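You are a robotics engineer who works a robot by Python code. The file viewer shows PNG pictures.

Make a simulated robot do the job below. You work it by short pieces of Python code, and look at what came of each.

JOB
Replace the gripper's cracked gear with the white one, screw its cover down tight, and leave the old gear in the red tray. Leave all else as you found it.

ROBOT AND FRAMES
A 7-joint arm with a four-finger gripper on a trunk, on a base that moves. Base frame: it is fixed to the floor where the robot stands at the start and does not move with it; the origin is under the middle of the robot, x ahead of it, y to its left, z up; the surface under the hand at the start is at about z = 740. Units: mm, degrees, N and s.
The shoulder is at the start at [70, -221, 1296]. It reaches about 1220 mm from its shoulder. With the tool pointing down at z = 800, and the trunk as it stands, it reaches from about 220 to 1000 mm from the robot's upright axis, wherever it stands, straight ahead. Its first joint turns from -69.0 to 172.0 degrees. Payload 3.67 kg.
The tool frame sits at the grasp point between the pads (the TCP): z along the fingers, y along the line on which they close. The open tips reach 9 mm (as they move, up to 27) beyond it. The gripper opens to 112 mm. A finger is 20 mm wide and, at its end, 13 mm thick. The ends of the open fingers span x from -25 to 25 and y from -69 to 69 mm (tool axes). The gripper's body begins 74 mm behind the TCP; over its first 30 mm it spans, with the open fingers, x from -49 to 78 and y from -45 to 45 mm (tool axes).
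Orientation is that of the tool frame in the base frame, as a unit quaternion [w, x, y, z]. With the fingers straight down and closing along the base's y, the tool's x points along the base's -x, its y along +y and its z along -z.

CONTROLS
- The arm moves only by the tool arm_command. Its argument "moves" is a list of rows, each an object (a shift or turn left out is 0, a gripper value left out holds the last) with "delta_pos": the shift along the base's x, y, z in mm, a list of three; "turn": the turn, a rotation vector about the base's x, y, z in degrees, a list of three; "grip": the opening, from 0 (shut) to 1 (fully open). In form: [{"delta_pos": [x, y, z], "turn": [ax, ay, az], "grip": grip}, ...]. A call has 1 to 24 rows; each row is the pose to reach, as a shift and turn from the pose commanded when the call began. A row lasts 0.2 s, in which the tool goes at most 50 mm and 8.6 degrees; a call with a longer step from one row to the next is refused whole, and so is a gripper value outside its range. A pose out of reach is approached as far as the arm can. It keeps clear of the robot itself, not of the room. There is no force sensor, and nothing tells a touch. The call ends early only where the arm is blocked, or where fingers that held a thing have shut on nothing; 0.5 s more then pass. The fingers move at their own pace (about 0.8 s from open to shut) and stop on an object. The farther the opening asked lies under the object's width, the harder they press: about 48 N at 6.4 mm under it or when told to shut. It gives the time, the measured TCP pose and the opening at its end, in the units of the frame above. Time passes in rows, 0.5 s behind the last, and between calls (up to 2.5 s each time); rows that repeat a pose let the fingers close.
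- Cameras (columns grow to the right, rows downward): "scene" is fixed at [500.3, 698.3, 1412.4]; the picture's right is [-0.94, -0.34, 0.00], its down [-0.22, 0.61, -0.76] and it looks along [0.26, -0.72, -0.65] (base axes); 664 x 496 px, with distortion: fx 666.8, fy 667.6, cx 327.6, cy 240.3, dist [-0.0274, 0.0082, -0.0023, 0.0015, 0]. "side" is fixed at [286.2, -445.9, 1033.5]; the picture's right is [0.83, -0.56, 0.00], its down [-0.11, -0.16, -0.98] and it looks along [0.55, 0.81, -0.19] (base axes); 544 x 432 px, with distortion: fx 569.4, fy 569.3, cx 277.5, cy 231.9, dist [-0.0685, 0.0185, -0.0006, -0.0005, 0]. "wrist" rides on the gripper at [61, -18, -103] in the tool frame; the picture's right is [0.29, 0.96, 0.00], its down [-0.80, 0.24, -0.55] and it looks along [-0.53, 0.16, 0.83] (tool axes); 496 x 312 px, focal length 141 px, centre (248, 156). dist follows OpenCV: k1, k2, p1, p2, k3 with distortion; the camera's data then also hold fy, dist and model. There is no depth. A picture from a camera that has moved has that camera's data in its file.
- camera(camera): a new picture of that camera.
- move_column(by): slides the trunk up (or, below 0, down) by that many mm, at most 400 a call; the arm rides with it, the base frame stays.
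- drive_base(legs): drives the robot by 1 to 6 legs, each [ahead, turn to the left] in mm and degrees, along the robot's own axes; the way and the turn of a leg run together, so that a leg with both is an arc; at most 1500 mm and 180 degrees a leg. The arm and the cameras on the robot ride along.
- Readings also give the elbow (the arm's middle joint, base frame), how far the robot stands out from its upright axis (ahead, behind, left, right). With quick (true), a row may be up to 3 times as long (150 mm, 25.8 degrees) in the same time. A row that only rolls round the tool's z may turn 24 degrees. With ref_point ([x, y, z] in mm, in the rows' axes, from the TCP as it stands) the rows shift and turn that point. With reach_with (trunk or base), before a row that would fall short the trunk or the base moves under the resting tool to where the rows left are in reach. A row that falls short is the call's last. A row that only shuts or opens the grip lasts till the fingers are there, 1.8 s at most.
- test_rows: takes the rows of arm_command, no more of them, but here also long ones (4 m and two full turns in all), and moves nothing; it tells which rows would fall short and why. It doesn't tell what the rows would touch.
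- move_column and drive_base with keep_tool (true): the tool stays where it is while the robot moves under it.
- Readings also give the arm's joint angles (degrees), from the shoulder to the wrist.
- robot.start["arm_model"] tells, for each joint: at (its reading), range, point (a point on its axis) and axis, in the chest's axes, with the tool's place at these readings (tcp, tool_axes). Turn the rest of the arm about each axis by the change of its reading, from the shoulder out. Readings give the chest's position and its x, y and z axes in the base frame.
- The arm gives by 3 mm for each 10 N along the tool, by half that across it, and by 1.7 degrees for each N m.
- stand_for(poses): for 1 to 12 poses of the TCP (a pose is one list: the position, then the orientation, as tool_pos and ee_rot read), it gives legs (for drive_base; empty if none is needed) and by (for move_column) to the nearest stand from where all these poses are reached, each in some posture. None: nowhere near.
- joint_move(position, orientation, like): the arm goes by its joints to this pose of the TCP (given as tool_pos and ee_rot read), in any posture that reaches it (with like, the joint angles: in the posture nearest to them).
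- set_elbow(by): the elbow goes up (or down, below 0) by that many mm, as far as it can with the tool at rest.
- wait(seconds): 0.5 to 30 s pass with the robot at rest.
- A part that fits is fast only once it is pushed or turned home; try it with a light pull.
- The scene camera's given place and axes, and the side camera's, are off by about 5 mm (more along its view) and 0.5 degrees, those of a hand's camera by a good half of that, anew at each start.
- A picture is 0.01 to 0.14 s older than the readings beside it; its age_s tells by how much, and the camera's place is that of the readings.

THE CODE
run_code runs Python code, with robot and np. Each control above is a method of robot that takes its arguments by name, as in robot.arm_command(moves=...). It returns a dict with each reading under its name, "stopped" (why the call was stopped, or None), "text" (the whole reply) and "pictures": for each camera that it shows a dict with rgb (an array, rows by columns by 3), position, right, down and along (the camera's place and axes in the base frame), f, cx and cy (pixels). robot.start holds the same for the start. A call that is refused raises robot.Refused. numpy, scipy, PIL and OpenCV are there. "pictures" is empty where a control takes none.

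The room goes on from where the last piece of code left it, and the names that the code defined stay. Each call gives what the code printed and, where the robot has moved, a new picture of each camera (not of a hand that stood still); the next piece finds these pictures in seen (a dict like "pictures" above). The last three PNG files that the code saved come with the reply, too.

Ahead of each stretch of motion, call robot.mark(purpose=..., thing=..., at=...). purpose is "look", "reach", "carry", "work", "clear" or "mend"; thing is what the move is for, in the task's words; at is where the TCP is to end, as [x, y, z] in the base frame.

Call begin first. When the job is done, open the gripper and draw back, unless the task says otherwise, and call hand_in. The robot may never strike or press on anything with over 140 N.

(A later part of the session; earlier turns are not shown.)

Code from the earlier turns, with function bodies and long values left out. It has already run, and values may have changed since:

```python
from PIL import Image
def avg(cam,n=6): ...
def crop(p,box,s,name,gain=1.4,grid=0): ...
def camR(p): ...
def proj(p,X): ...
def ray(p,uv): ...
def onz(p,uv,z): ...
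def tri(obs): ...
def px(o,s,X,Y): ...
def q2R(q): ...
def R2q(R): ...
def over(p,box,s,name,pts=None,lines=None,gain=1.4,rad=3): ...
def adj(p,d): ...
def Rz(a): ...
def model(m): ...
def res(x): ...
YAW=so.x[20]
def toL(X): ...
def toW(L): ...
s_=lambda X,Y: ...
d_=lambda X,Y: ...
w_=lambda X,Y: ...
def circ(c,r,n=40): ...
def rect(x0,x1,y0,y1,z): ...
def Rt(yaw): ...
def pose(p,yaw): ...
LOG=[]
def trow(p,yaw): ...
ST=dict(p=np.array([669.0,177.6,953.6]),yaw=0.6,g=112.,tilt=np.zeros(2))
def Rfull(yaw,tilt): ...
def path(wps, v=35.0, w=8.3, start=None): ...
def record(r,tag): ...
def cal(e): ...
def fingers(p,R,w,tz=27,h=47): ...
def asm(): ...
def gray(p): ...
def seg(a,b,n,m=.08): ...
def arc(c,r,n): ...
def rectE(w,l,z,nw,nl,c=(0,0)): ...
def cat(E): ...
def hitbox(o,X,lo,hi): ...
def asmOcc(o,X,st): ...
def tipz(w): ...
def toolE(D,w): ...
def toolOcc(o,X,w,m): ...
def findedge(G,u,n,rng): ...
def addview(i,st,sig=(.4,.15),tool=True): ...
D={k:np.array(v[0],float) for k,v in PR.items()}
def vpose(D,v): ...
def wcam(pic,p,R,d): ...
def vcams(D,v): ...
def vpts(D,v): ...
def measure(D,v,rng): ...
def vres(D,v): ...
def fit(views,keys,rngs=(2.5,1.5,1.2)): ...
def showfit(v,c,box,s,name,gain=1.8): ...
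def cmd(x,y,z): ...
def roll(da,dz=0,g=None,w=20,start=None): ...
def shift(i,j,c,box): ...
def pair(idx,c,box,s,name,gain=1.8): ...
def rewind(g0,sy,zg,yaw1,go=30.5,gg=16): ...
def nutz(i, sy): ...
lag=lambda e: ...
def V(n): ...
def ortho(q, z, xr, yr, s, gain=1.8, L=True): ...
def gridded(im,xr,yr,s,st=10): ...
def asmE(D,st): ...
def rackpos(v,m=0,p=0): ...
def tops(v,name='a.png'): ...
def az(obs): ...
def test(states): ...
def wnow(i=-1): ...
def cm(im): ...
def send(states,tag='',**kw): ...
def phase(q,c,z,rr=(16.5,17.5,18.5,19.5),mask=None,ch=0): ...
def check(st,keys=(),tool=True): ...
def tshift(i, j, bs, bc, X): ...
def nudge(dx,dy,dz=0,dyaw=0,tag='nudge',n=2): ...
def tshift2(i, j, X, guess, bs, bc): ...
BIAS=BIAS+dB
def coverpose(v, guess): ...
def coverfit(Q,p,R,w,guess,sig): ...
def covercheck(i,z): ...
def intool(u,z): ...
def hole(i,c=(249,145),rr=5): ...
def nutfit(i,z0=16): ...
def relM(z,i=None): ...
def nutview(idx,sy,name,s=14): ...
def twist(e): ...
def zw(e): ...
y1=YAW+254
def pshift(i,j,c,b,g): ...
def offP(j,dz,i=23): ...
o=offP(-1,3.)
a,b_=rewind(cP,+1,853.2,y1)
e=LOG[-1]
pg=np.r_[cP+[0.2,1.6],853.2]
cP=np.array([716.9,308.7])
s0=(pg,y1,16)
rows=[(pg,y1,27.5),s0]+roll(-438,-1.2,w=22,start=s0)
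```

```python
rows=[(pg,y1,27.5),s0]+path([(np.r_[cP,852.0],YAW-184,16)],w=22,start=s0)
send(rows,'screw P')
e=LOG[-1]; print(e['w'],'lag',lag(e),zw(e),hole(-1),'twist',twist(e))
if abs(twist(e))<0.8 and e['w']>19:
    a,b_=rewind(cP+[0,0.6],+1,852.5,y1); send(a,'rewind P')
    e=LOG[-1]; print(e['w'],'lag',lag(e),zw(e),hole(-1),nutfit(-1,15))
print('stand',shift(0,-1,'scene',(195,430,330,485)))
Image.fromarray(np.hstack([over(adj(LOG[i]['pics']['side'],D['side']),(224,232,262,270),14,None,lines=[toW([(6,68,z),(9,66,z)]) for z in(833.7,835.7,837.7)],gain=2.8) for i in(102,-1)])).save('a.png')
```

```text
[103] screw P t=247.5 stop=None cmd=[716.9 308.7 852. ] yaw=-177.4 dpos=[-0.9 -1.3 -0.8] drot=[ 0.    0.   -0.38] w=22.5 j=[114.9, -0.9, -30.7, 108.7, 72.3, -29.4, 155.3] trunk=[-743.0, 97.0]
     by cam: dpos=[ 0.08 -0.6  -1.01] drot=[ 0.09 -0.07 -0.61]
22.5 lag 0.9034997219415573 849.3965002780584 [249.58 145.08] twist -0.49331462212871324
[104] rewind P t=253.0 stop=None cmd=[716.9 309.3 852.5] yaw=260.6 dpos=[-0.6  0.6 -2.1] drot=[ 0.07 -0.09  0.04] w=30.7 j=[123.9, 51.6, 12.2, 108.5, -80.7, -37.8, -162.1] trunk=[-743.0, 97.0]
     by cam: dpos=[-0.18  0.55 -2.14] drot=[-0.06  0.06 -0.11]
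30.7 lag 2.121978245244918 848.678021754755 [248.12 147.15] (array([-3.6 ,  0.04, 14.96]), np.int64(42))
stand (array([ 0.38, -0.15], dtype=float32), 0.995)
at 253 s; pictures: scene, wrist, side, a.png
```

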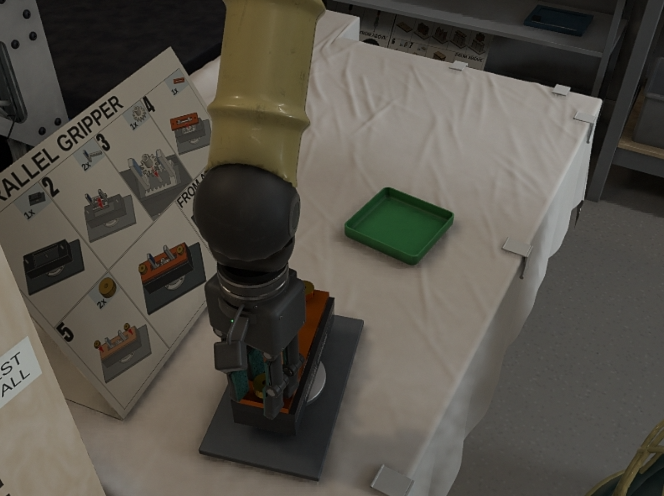

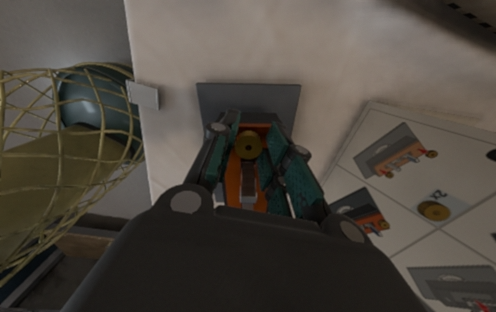

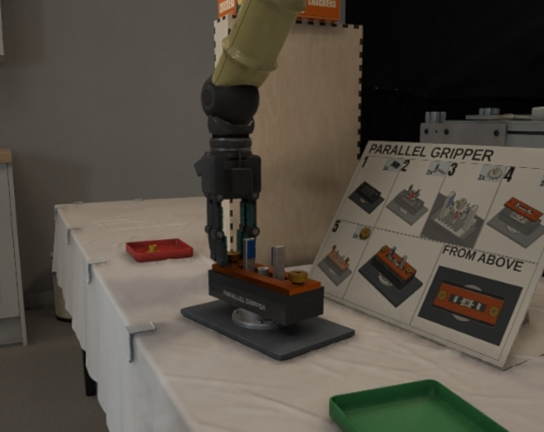

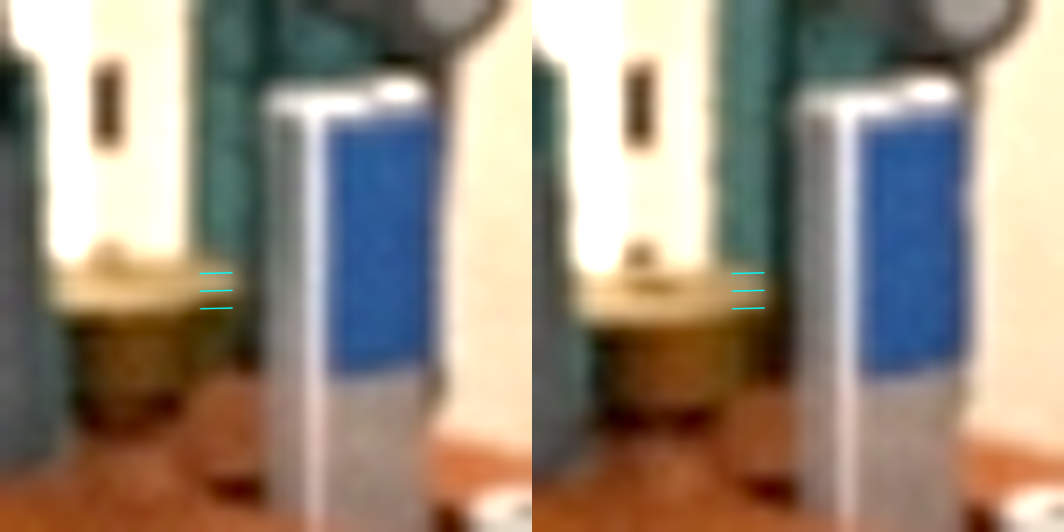

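```python
pg=np.r_[716.7,307.7,852.9]; s0=(pg,y1,16); cP=np.array([716.9,308.6])
send([(pg,y1,27.5),s0]+path([(np.r_[cP,851.4],YAW-184,16)],w=22,start=s0),'screw P')
e=LOG[-1]; print(e['w'],'lag',lag(e),zw(e),hole(-1),'twist',twist(e))
if twist(e)<0.8 and e['w']>19:
    a,b_=rewind(cP,+1,852.0,y1); send(a,'rewind P')
    e=LOG[-1]; print(e['w'],'lag',lag(e),zw(e),hole(-1),nutfit(-1,zw(e)-834.2))
print('stand',shift(0,-1,'scene',(195,430,330,485)))
Image.fromarray(np.hstack([over(adj(LOG[i]['pics']['side'],D['side']),(224,232,262,270),12,None,lines=[toW([(6,68,z),(9,66,z)]) for z in(833.7,835.7,837.7)],gain=2.8) for i in(0,104,-1)])).save('a.png')
```

```text
[105] screw P t=258.4 stop=None cmd=[716.9 308.6 851.4] yaw=-177.4 dpos=[-1.2 -2.2 -0.6] drot=[ 0.23 -0.22 -0.15] w=23.4 j=[115.9, 0.7, -29.2, 108.8, 70.3, -27.3, 156.0] trunk=[-743.0, 97.0]
     by cam: dpos=[-1.07 -0.31  0.21] drot=[ 0.17 -0.22 -0.37]
23.4 lag 0.19453088041325373 849.5054691195867 [249.57 145.9 ] twist -0.2585500733368068
[106] rewind P t=263.9 stop=None cmd=[716.9 308.6 852. ] yaw=260.6 dpos=[-0.1 -1.7 -0.1] drot=[-0.09 -0.07 -0.12] w=29.9 j=[123.8, 52.7, 12.9, 108.7, -81.7, -38.7, -161.9] trunk=[-743.0, 97.0]
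     by cam: dpos=[-2.75 -1.36 -0.28] drot=[-0.12  0.04 -0.21]
29.9 lag 0.18860570106267005 850.1113942989373 [248.35 144.79] (array([-0.15, -0.46, 15.88]), np.int64(39))
stand (array([ 0.4 , -0.14], dtype=float32), 0.996)
at 264 s; pictures: scene, wrist, side, a.png
```

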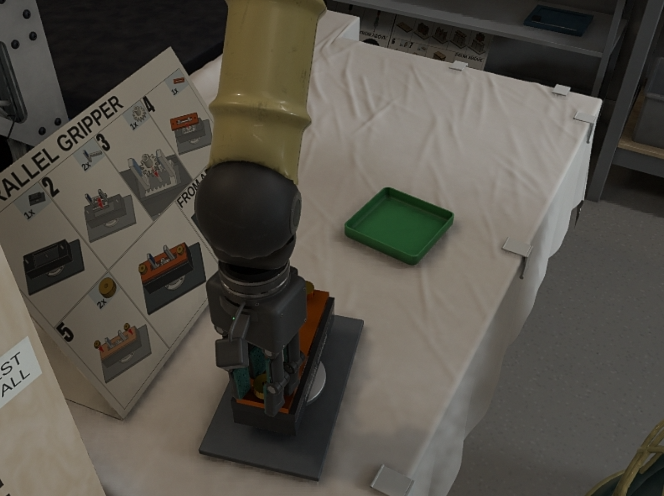

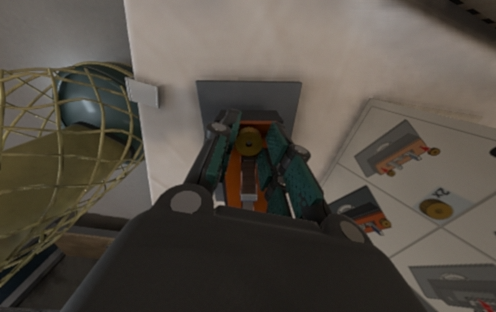

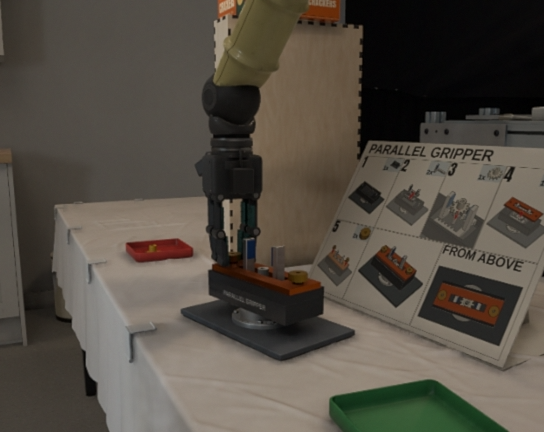

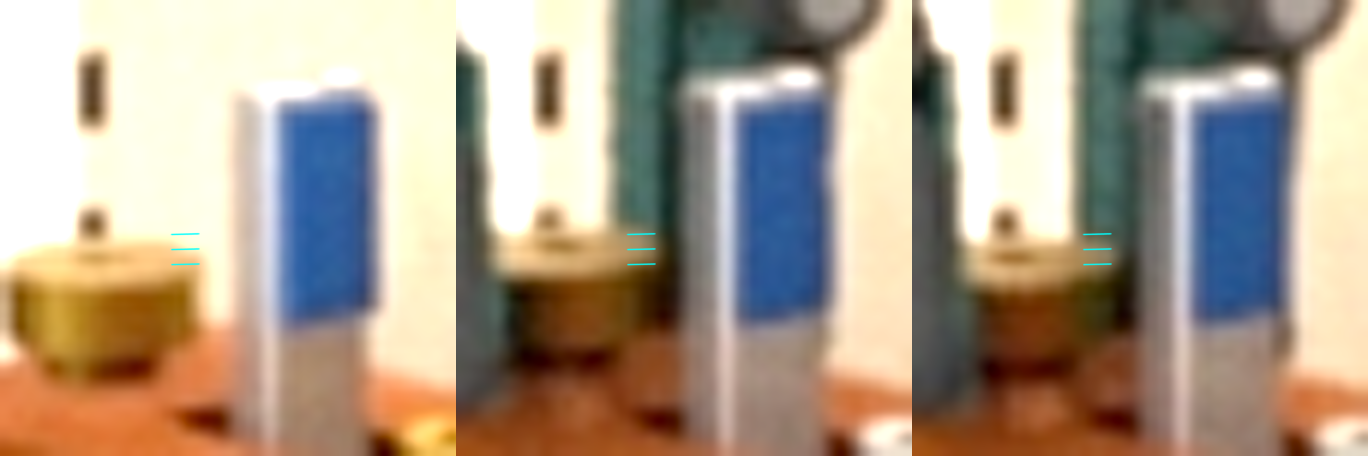

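```python
s0=(ST['p'].copy(),y1,16)
send([s0]+roll(-119,-0.4,w=20,start=s0),'tighten P')
def rep():
    e=LOG[-1]; s=shift(106,-1,'scene',(195,430,330,485))[0]; print('  yaw',round(e['yaw']-YAW),'w',e['w'],'twist',round(twist(e),2),'stand',s); return twist(e),np.abs(s).max()
tw,sm=rep()
for y in(90,62,35):
    if tw>1.3 or sm>0.7: break
    send(roll(YAW+y-ST['yaw'],0,w=16),'tighten P'); tw,sm=rep()
```

```text
[107] tighten P t=266.3 stop=None cmd=[716.9 308.6 851.6] yaw=141.6 dpos=[-1.2 -0.4 -0.6] drot=[ 0.    0.36 -0.2 ] w=22.3 j=[126.0, 41.5, 2.2, 108.6, -68.1, -26.8, -49.3] trunk=[-743.0, 97.0]
     by cam: dpos=[-0.4   0.1  -1.14] drot=[ 0.11  0.3  -0.26]
  yaw 135 w 22.3 twist -0.23 stand [-0.1  0. ]
[108] tighten P t=267.7 stop=None cmd=[716.9 308.6 851.6] yaw=96.6 dpos=[-1.3 -0.4 -0.6] drot=[-0.17  0.15  0.74] w=22.3 j=[125.9, 34.7, -3.1, 108.6, -56.2, -20.4, -13.1] trunk=[-743.0, 97.0]
     by cam: dpos=[-0.27 -0.4  -1.67] drot=[-0.07  0.01  0.5 ]
  yaw 90 w 22.3 twist 0.62 stand [-0.16 -0.02]
[109] tighten P t=269.0 stop=None cmd=[716.9 308.6 851.6] yaw=68.6 dpos=[-1.2 -0.4 -0.5] drot=[-0.03  0.25  0.92] w=22.9 j=[125.5, 30.4, -6.3, 108.6, -44.1, -16.7, 5.0] trunk=[-743.0, 97.0]
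     by cam: dpos=[-0.07 -2.19 -2.  ] drot=[0.1  0.12 0.82]
  yaw 62 w 22.9 twist 0.87 stand [-0.16 -0.02]
[110] tighten P t=270.2 stop=None cmd=[716.9 308.6 851.6] yaw=41.6 dpos=[-0.9 -0.2 -0.6] drot=[0.09 0.4  0.03] w=22.9 j=[124.9, 27.1, -8.8, 108.5, -30.7, -14.7, 21.5] trunk=[-743.0, 97.0]
     by cam: dpos=[ 0.58 -2.4  -2.53] drot=[-0.2   0.25 -0.14]
  yaw 35 w 22.9 twist -0.06 stand [-0.18 -0.01]
at 270 s; pictures: scene, wrist, side
```

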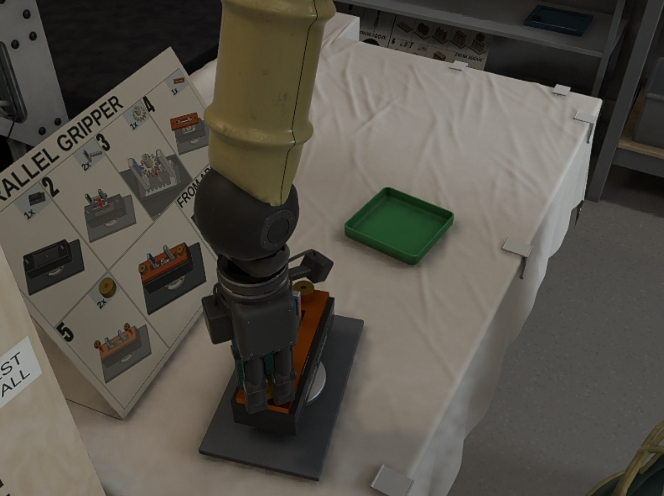

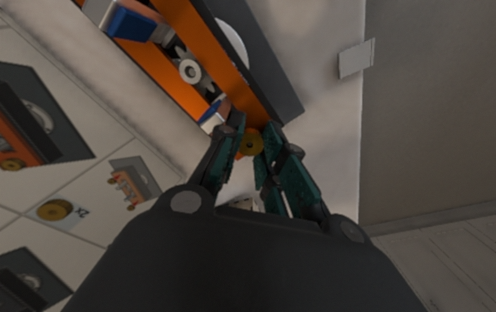

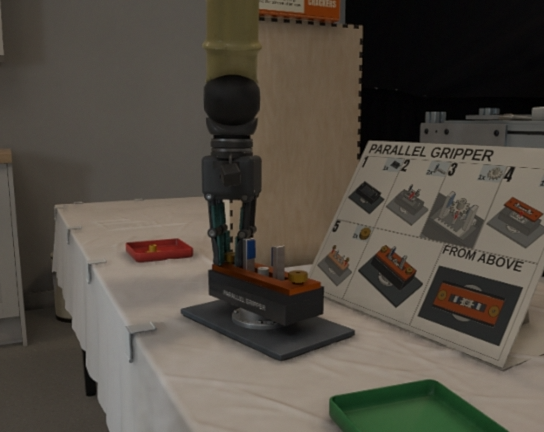

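```python
send(roll(YAW+4-ST['yaw'],0,w=14),'tighten P'); tw,sm=rep()
Image.fromarray(np.hstack([crop(LOG[i]['pics']['wrist'],(232,124,268,162),9,None,2.6) for i in(107,108,109,110,111)])).save('a.png')
for i in range(87,94): print(i,np.round(LOG[i]['j'],1),round(twist(LOG[i]),2))
```

```text
[111] tighten P t=271.4 stop=None cmd=[716.9 308.6 851.6] yaw=10.6 dpos=[-1.2 -0.5 -0.2] drot=[0.33 0.15 0.81] w=22.9 j=[124.4, 24.0, -11.2, 108.7, -15.7, -12.9, 38.5] trunk=[-743.0, 97.0]
     by cam: dpos=[ 0.02 -1.41 -0.79] drot=[0.14 0.17 0.68]
  yaw 4 w 22.9 twist 0.75 stand [-0.19 -0.01]
87 [133.4  39.7 -19.5 116.6 -59.6 -11.4 -64.2] -0.26
88 [132.1  37.  -20.6 116.6 -49.2  -9.  -50.8] -0.1
89 [131.2  35.3 -21.4 116.6 -38.1  -7.6 -38.2] -0.33
90 [130.5  33.8 -21.9 116.5 -27.1  -7.  -26.2] 0.14
91 [130.1  33.  -22.4 116.5 -16.4  -6.4 -14.8] 0.97
92 [129.6  32.  -22.9 116.5  -6.6  -6.5  -4.4] 1.36
93 [129.2  31.3 -23.3 116.6   3.   -6.3   5.8] 1.94
at 271 s; pictures: scene, wrist, side, a.png
```

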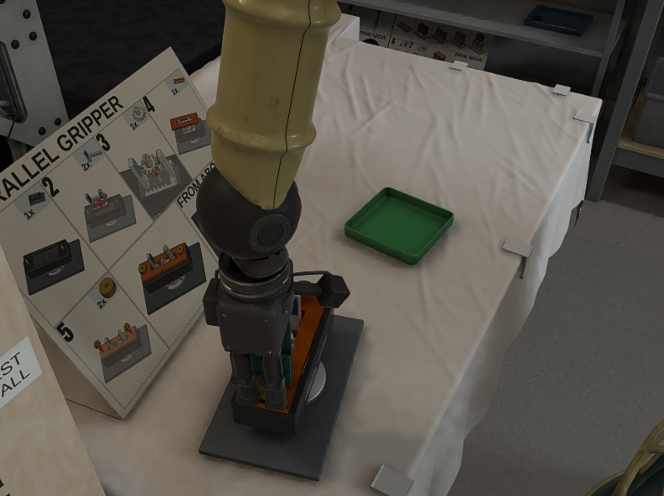

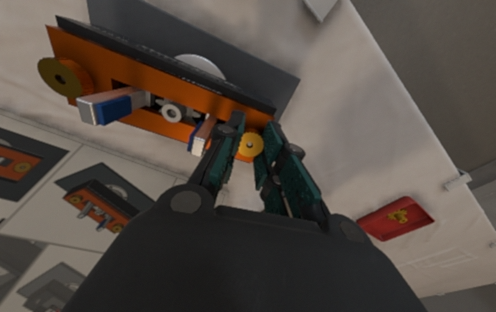

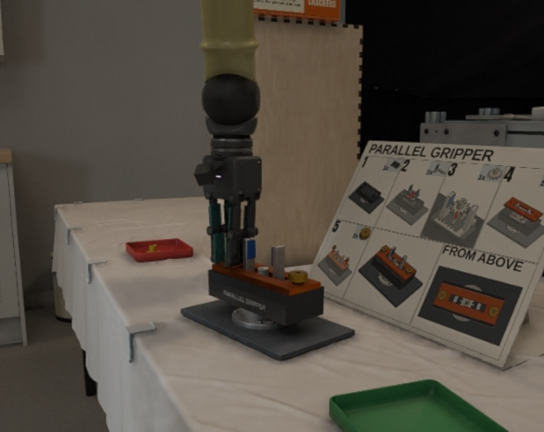

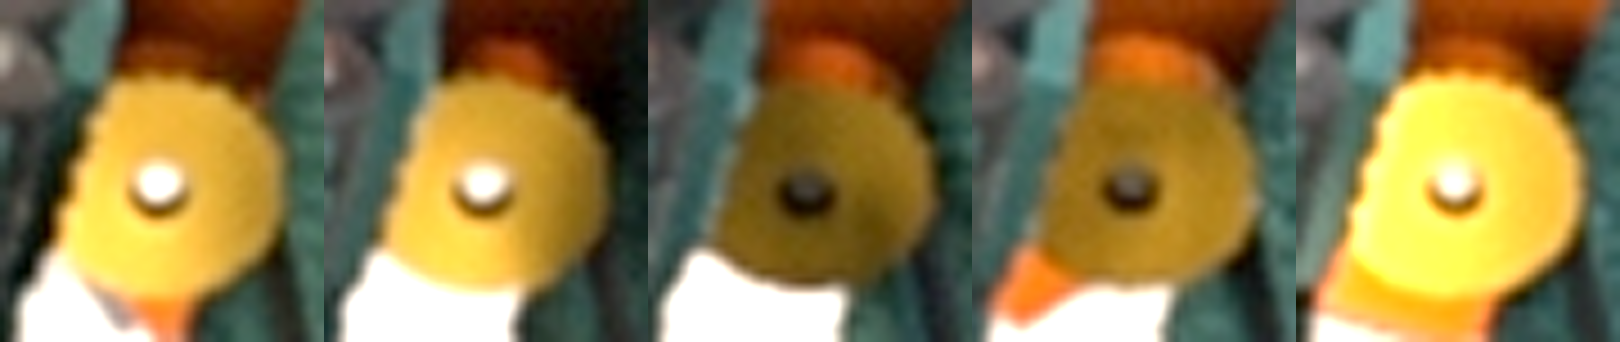

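```python
for k,y in enumerate((-24,-52,-80)):
    s0=(ST['p'].copy(),ST['yaw'],12.5)
    send(roll(YAW+y-ST['yaw'],0,w=14,start=s0),'tighten P'); tw,sm=rep()
    if tw>2.6 or sm>0.8: break
Image.fromarray(np.hstack([crop(LOG[i]['pics']['wrist'],(232,124,268,162),9,None,2.2) for i in range(111,len(LOG))])).save('a.png')
```

```text
[112] tighten P t=272.6 stop=None cmd=[716.9 308.6 851.6] yaw=-17.4 dpos=[-1.3 -0.5 -0.5] drot=[0.13 0.1  0.2 ] w=21.7 j=[123.7, 21.1, -13.1, 108.8, -1.1, -12.4, 54.4] trunk=[-743.0, 97.0]
     by cam: dpos=[-0.99 -3.02 -2.15] drot=[-0.01  0.04 -0.09]
  yaw -24 w 21.7 twist 0.05 stand [-0.24 -0.01]
[113] tighten P t=273.7 stop=None cmd=[716.9 308.6 851.6] yaw=-45.4 dpos=[-1.3 -0.5 -0.4] drot=[ 0.32 -0.13  1.25] w=23.1 j=[123.3, 19.0, -14.8, 108.9, 11.7, -12.4, 69.7] trunk=[-743.0, 97.0]
     by cam: dpos=[-1.19 -3.08 -1.06] drot=[0.2  0.06 0.92]
  yaw -52 w 23.1 twist 1.08 stand [-0.23  0.  ]
[114] tighten P t=274.9 stop=None cmd=[716.9 308.6 851.6] yaw=-73.4 dpos=[-1.3 -0.4 -0.4] drot=[ 0.09 -0.07  0.6 ] w=21.5 j=[122.4, 16.2, -16.7, 108.8, 25.2, -13.5, 86.6] trunk=[-743.0, 97.0]
     by cam: dpos=[-2.57 -1.34 -1.14] drot=[0.07 0.13 0.47]
  yaw -80 w 21.5 twist 0.53 stand [-0.28 -0.06]
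at 275 s; pictures: scene, wrist, side, a.png
```

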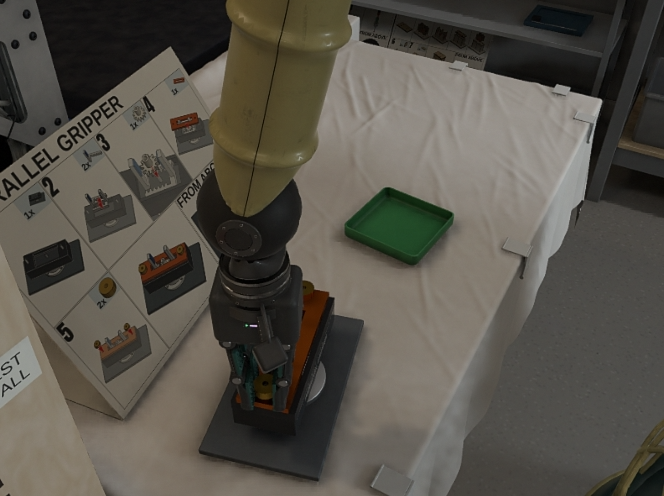

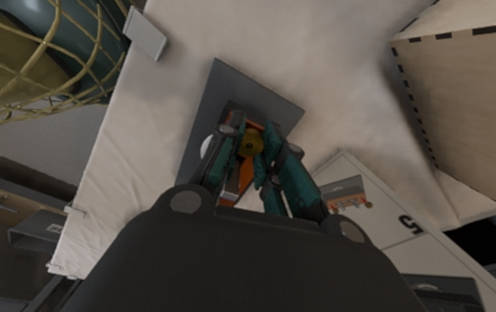

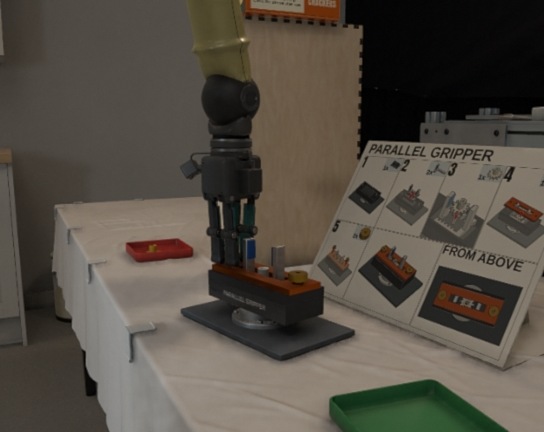

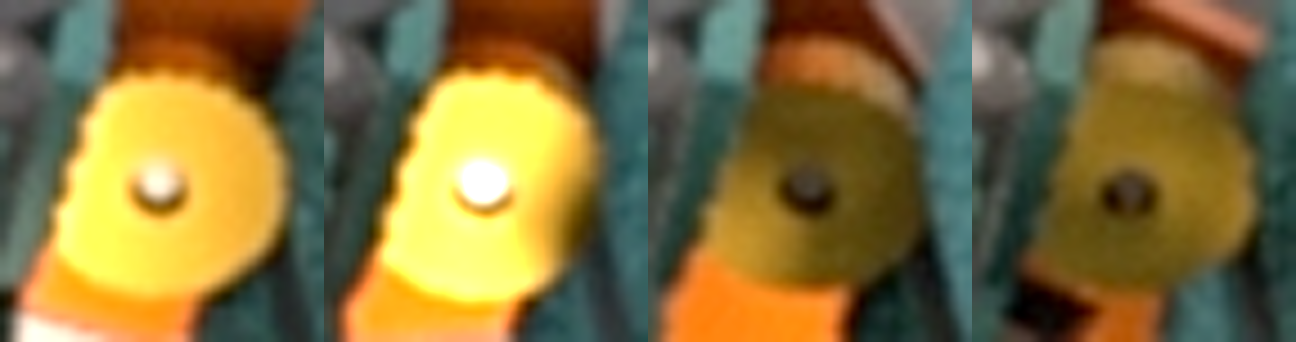

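```python
p0=ST['p'].copy(); y0=ST['yaw']; pe=np.array([625.,280.,985.])
rows=[(p0,y0,30.5)]+path([(p0+[0,1.5,20],y0,30.5),(p0+[-2,3,55],y0,31),(p0+[-30,-5,105],y0,75),(pe,y0,112)],v=26,start=(p0,y0,30.5))
t=robot.test_rows(moves=[dict(delta_pos=(s[0]-p0).tolist(),grip=float(min(1,s[2]/112))) for s in rows]); print(t['text'])
for s in rows: print(np.round(toL(s[0]+BIAS),1),round(s[2]))
```

```text
every row is in reach
[  0.1  75.  850.4] 30
[  0.2  76.1 863.9] 30
[ -0.2  77.5 888.5] 31
[ -3.   78.1 912.9] 33
[-13.3  76.6 935.2] 51
[-28.8  73.7 954. ] 73
[-48.4  69.4 968.3] 90
[-70.2  63.7 978.2] 102
[-86.3  59.3 982.5] 109
[-94.5  57.1 983.8] 112
at 275 s; pictures: scene, wrist, side
```

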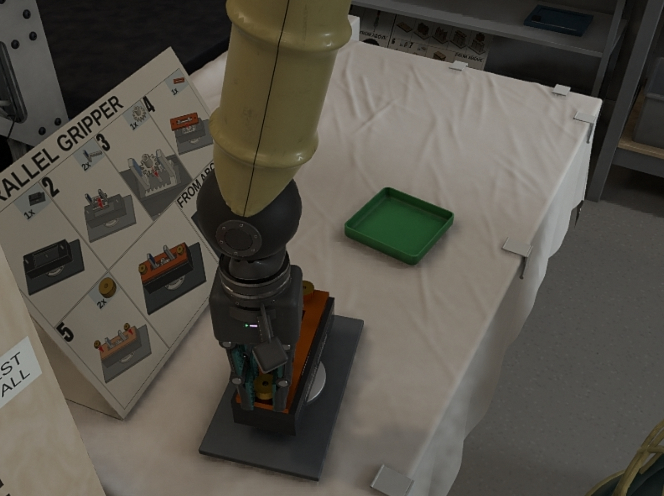

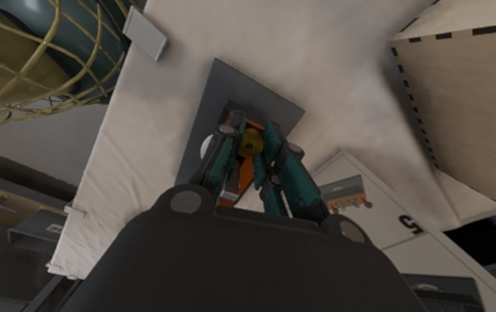

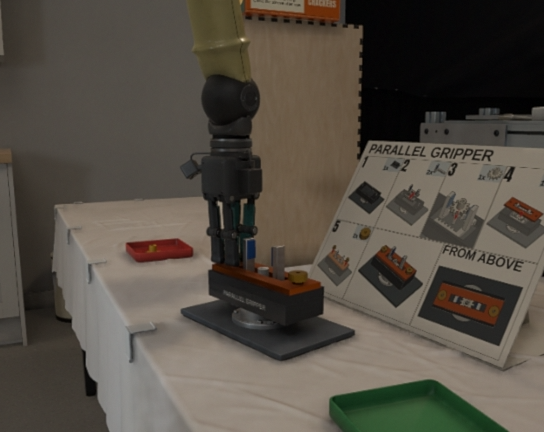

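```python
robot.mark(purpose='clear',thing='second thumb nut',at=pe.tolist())
send(rows,'clear')
nutview([0,-1],1,'a.png',20)
Image.fromarray(np.vstack([crop(LOG[i]['pics']['side'],(115,225,365,365),5,None,1.8) for i in(0,-1)])).save('b.png')
pair([0,-1],'scene',(190,265,370,490),4,'c.png',1.9)
print('stand',shift(0,-1,'scene',(195,430,330,485)),shift(0,-1,'side',(180,290,360,362)))
for sy in(1,-1):
    q0=adj(LOG[0]['pics']['side'],D['side']); u=proj(q0,toW((0,74.7*sy,830)))[0].astype(int)
    print(sy,pshift(0,-1,'side',(u[0]-10,u[1]-7,u[0]+10,u[1]+7),(0,0)))
print('cover',pshift(0,-1,'side',(210,268,290,300),(0,0)))
```

```text
[115] clear t=277.6 stop=None cmd=[625. 280. 985.] yaw=-73.4 dpos=[-0.1 -0.8 -0.1] drot=[ 0.3  -0.37  0.12] w=111.9 j=[139.6, 8.8, -19.1, 126.0, 25.4, -13.9, 89.2] trunk=[-743.0, 97.0]
     by cam: dpos=[-0.08 -0.7  -1.17] drot=[ 0.28 -0.14 -0.08]
stand (array([ 0.12, -0.07], dtype=float32), 0.999) (array([-0.12,  0.12], dtype=float32), 0.995)
1 (array([ 0.07, -0.01]), 0.9970846837803842)
-1 (array([-3.69, -0.83]), 0.8209348305897394)
cover (array([-0.49, -0.02]), 0.8781035476901541)
at 278 s; pictures: scene, wrist, side, a.png, b.png, c.png
```

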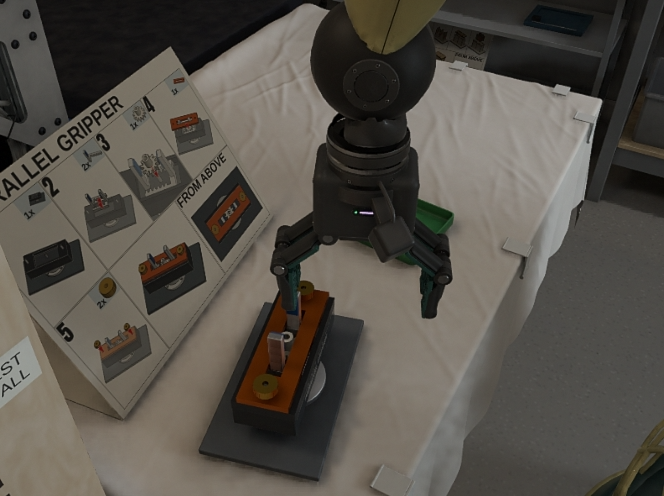

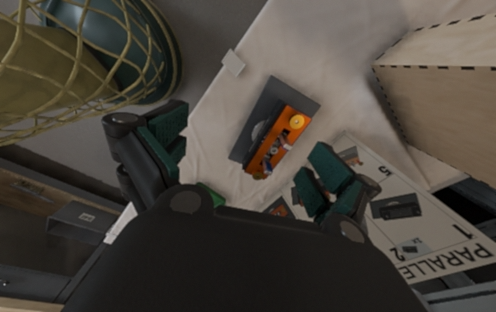

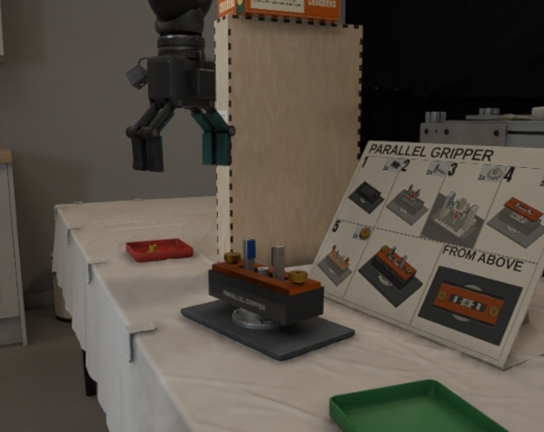

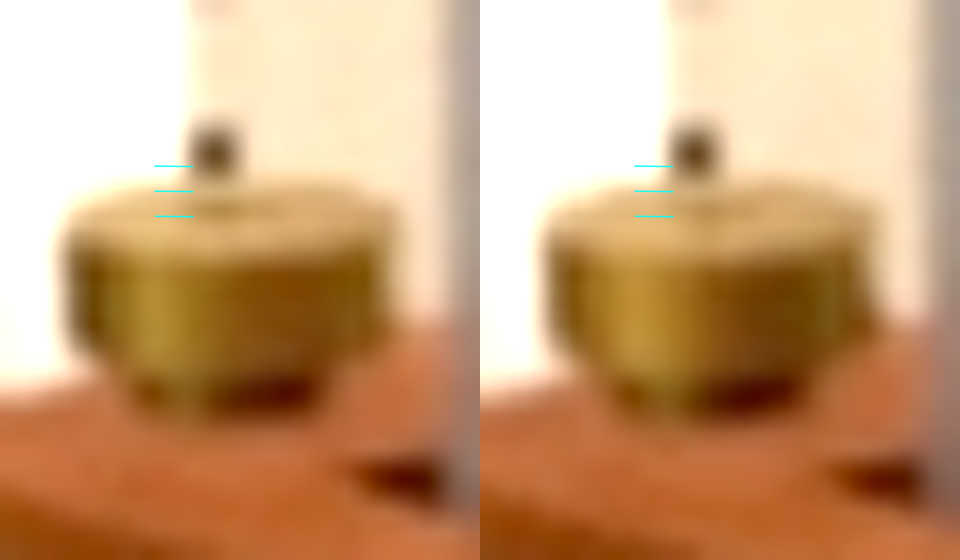

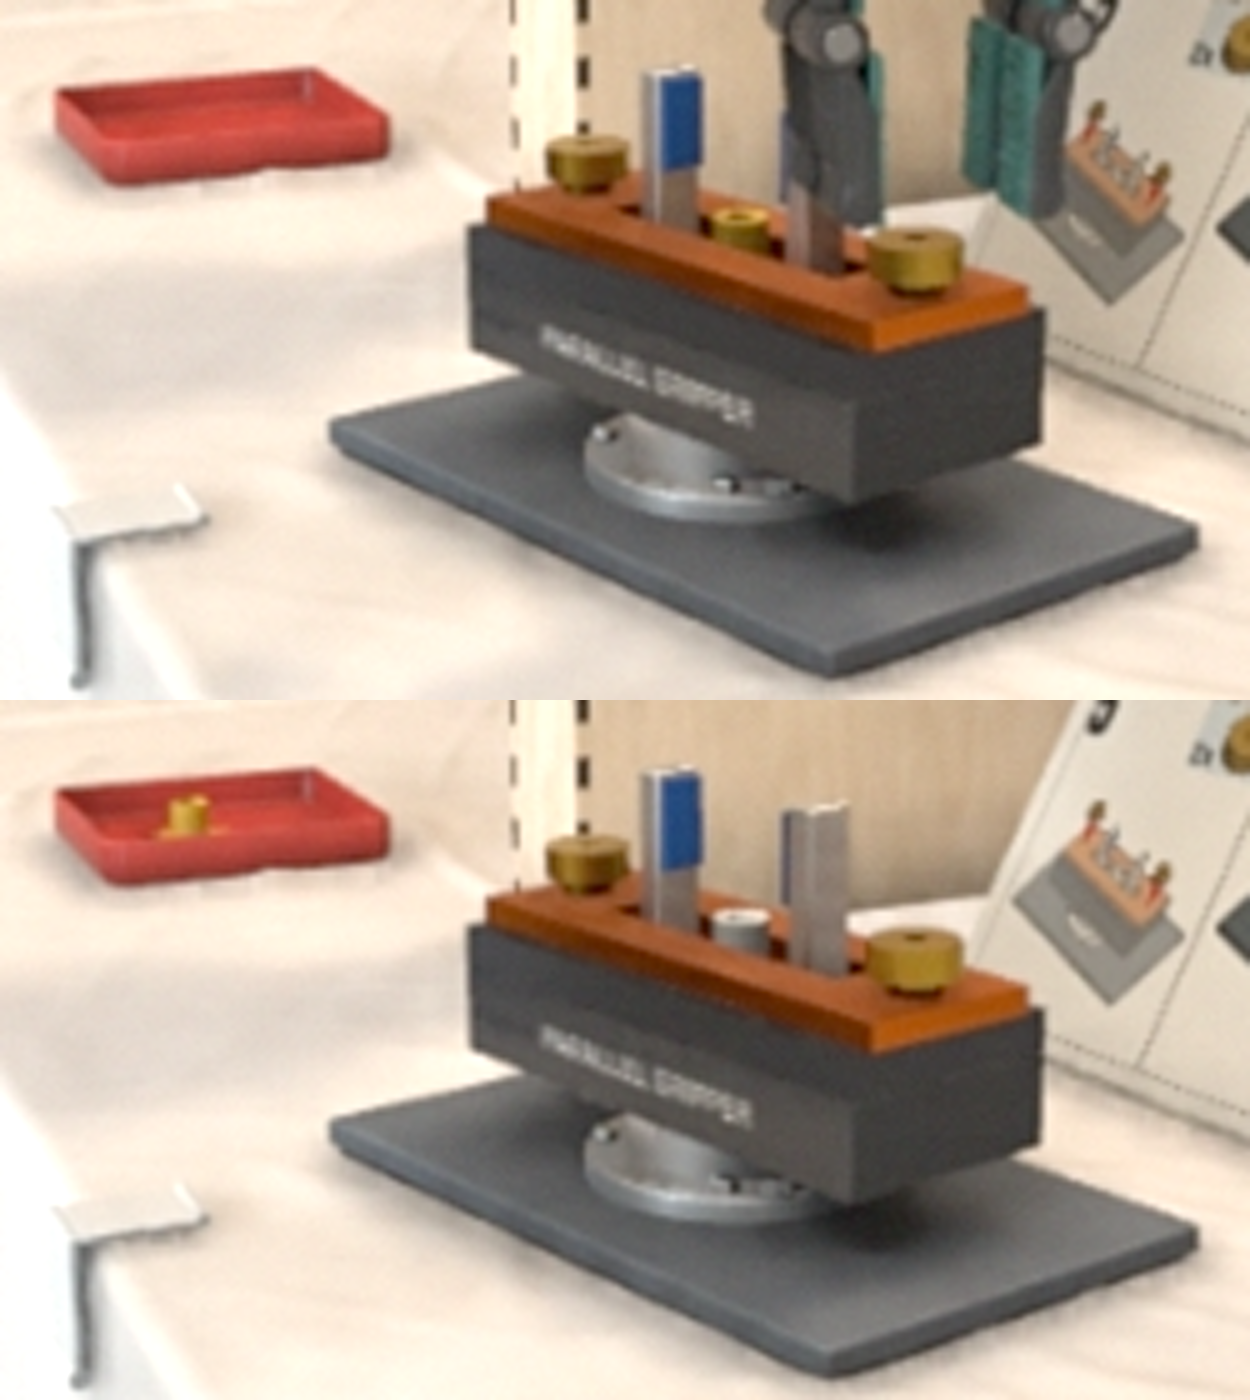

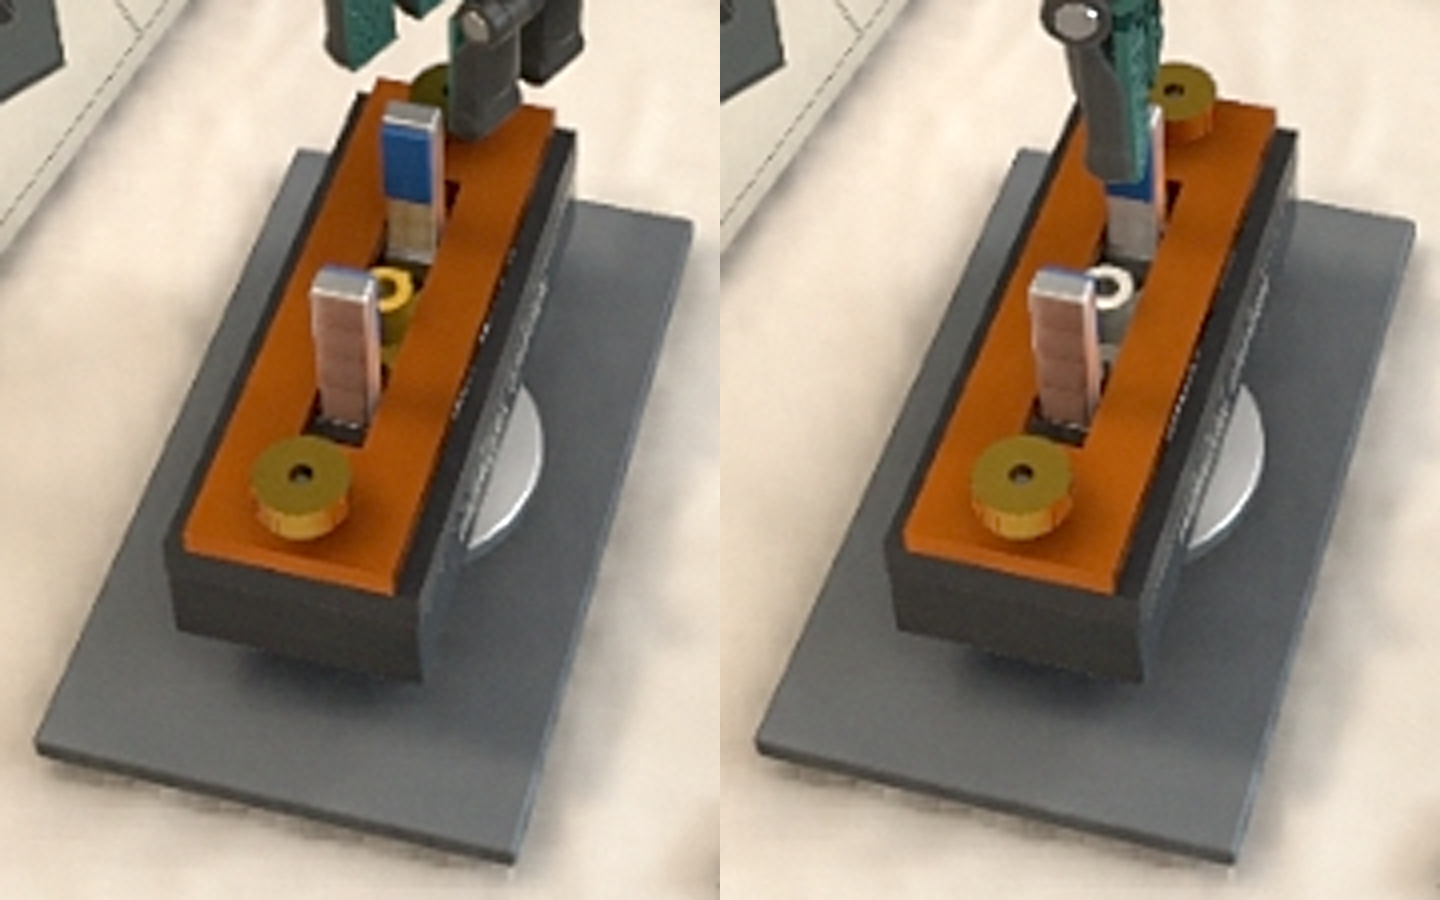

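```python
nutview([0,95,-1],-1,'a.png',18)
q0=adj(LOG[0]['pics']['side'],D['side']); u=proj(q0,toW((0,-74.7,830)))[0].astype(int); print(u)
for i in(0,95,-1):
    im=LOG[i]['pics']['side']['rgb'].astype(float)
    pr=im[u[1]-9:u[1]+1,u[0]-3:u[0]+4,2].mean(1); hi,lo=pr[:2].mean(),pr[-3:].mean()
    pb=im[u[1]+4:u[1]+14,u[0]-3:u[0]+4,0].mean(1)
    print(i,'top edge px',round(((pr-lo)/(hi-lo)).clip(0,1).sum(),2),np.round(pb))
print(pshift(95,-1,'side',(u[0]-10,u[1]-7,u[0]+10,u[1]+11),(0,0)))
Image.fromarray(np.hstack([np.clip(LOG[i]['pics']['scene']['rgb']*1.5,0,255).astype(np.uint8) for i in(0,-1)])).save('b.png')
```

```text
[297 275]
0 top edge px 4.75 [67. 68. 66. 49. 28. 38. 55. 64. 75. 84.]
95 top edge px 4.68 [67. 67. 65. 50. 28. 36. 55. 65. 74. 83.]
-1 top edge px 4.73 [82. 82. 79. 63. 36. 42. 60. 69. 76. 84.]
(array([-0.18,  0.09]), 0.9938467488233031)
at 278 s; pictures: a.png, b.png
```

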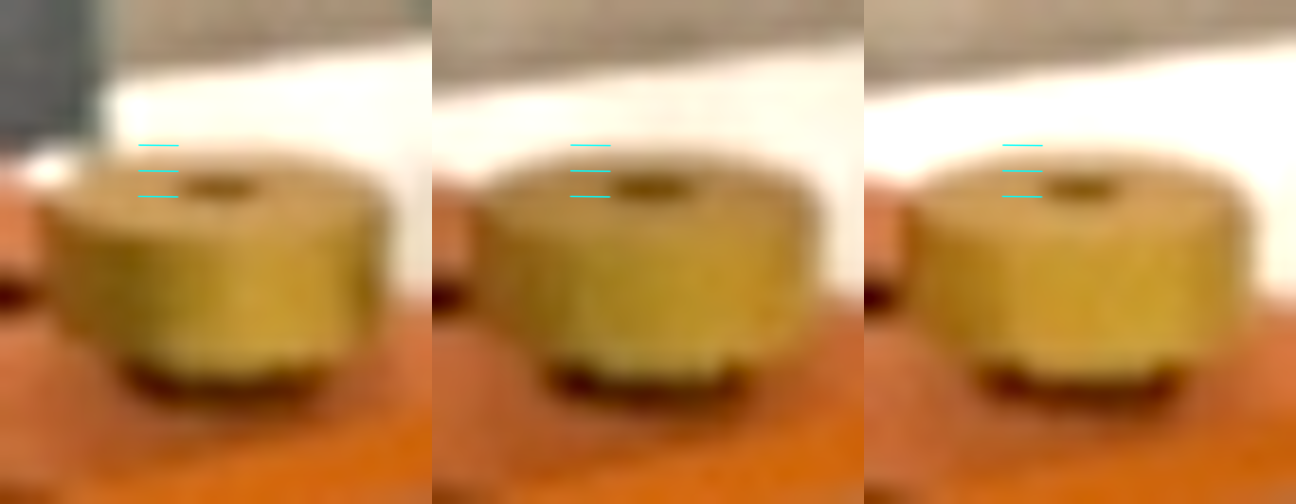

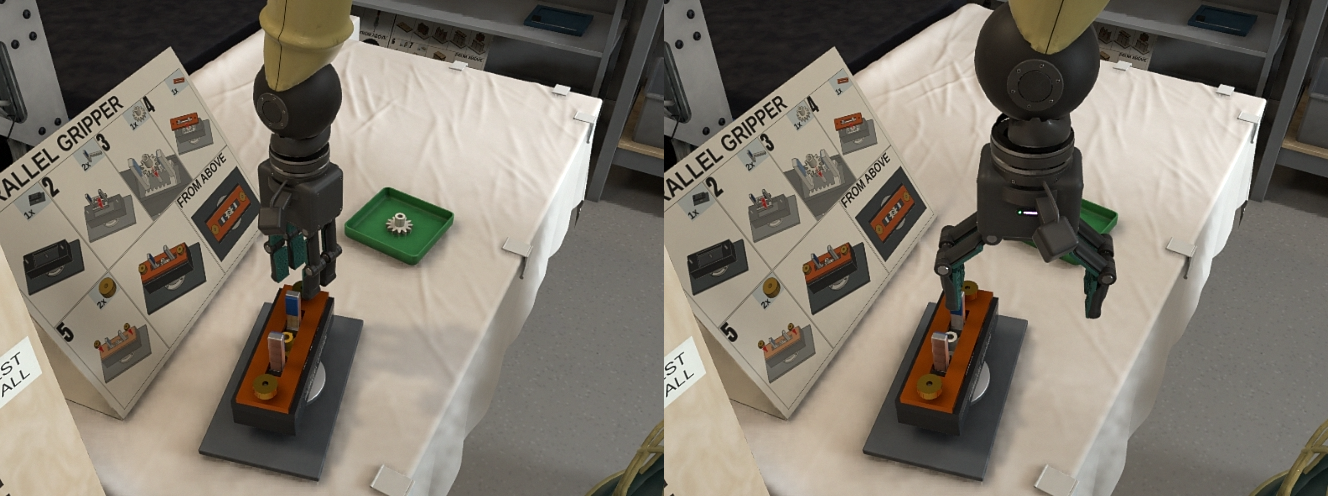

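Request:
hand_in()

```text
Handed in.
```

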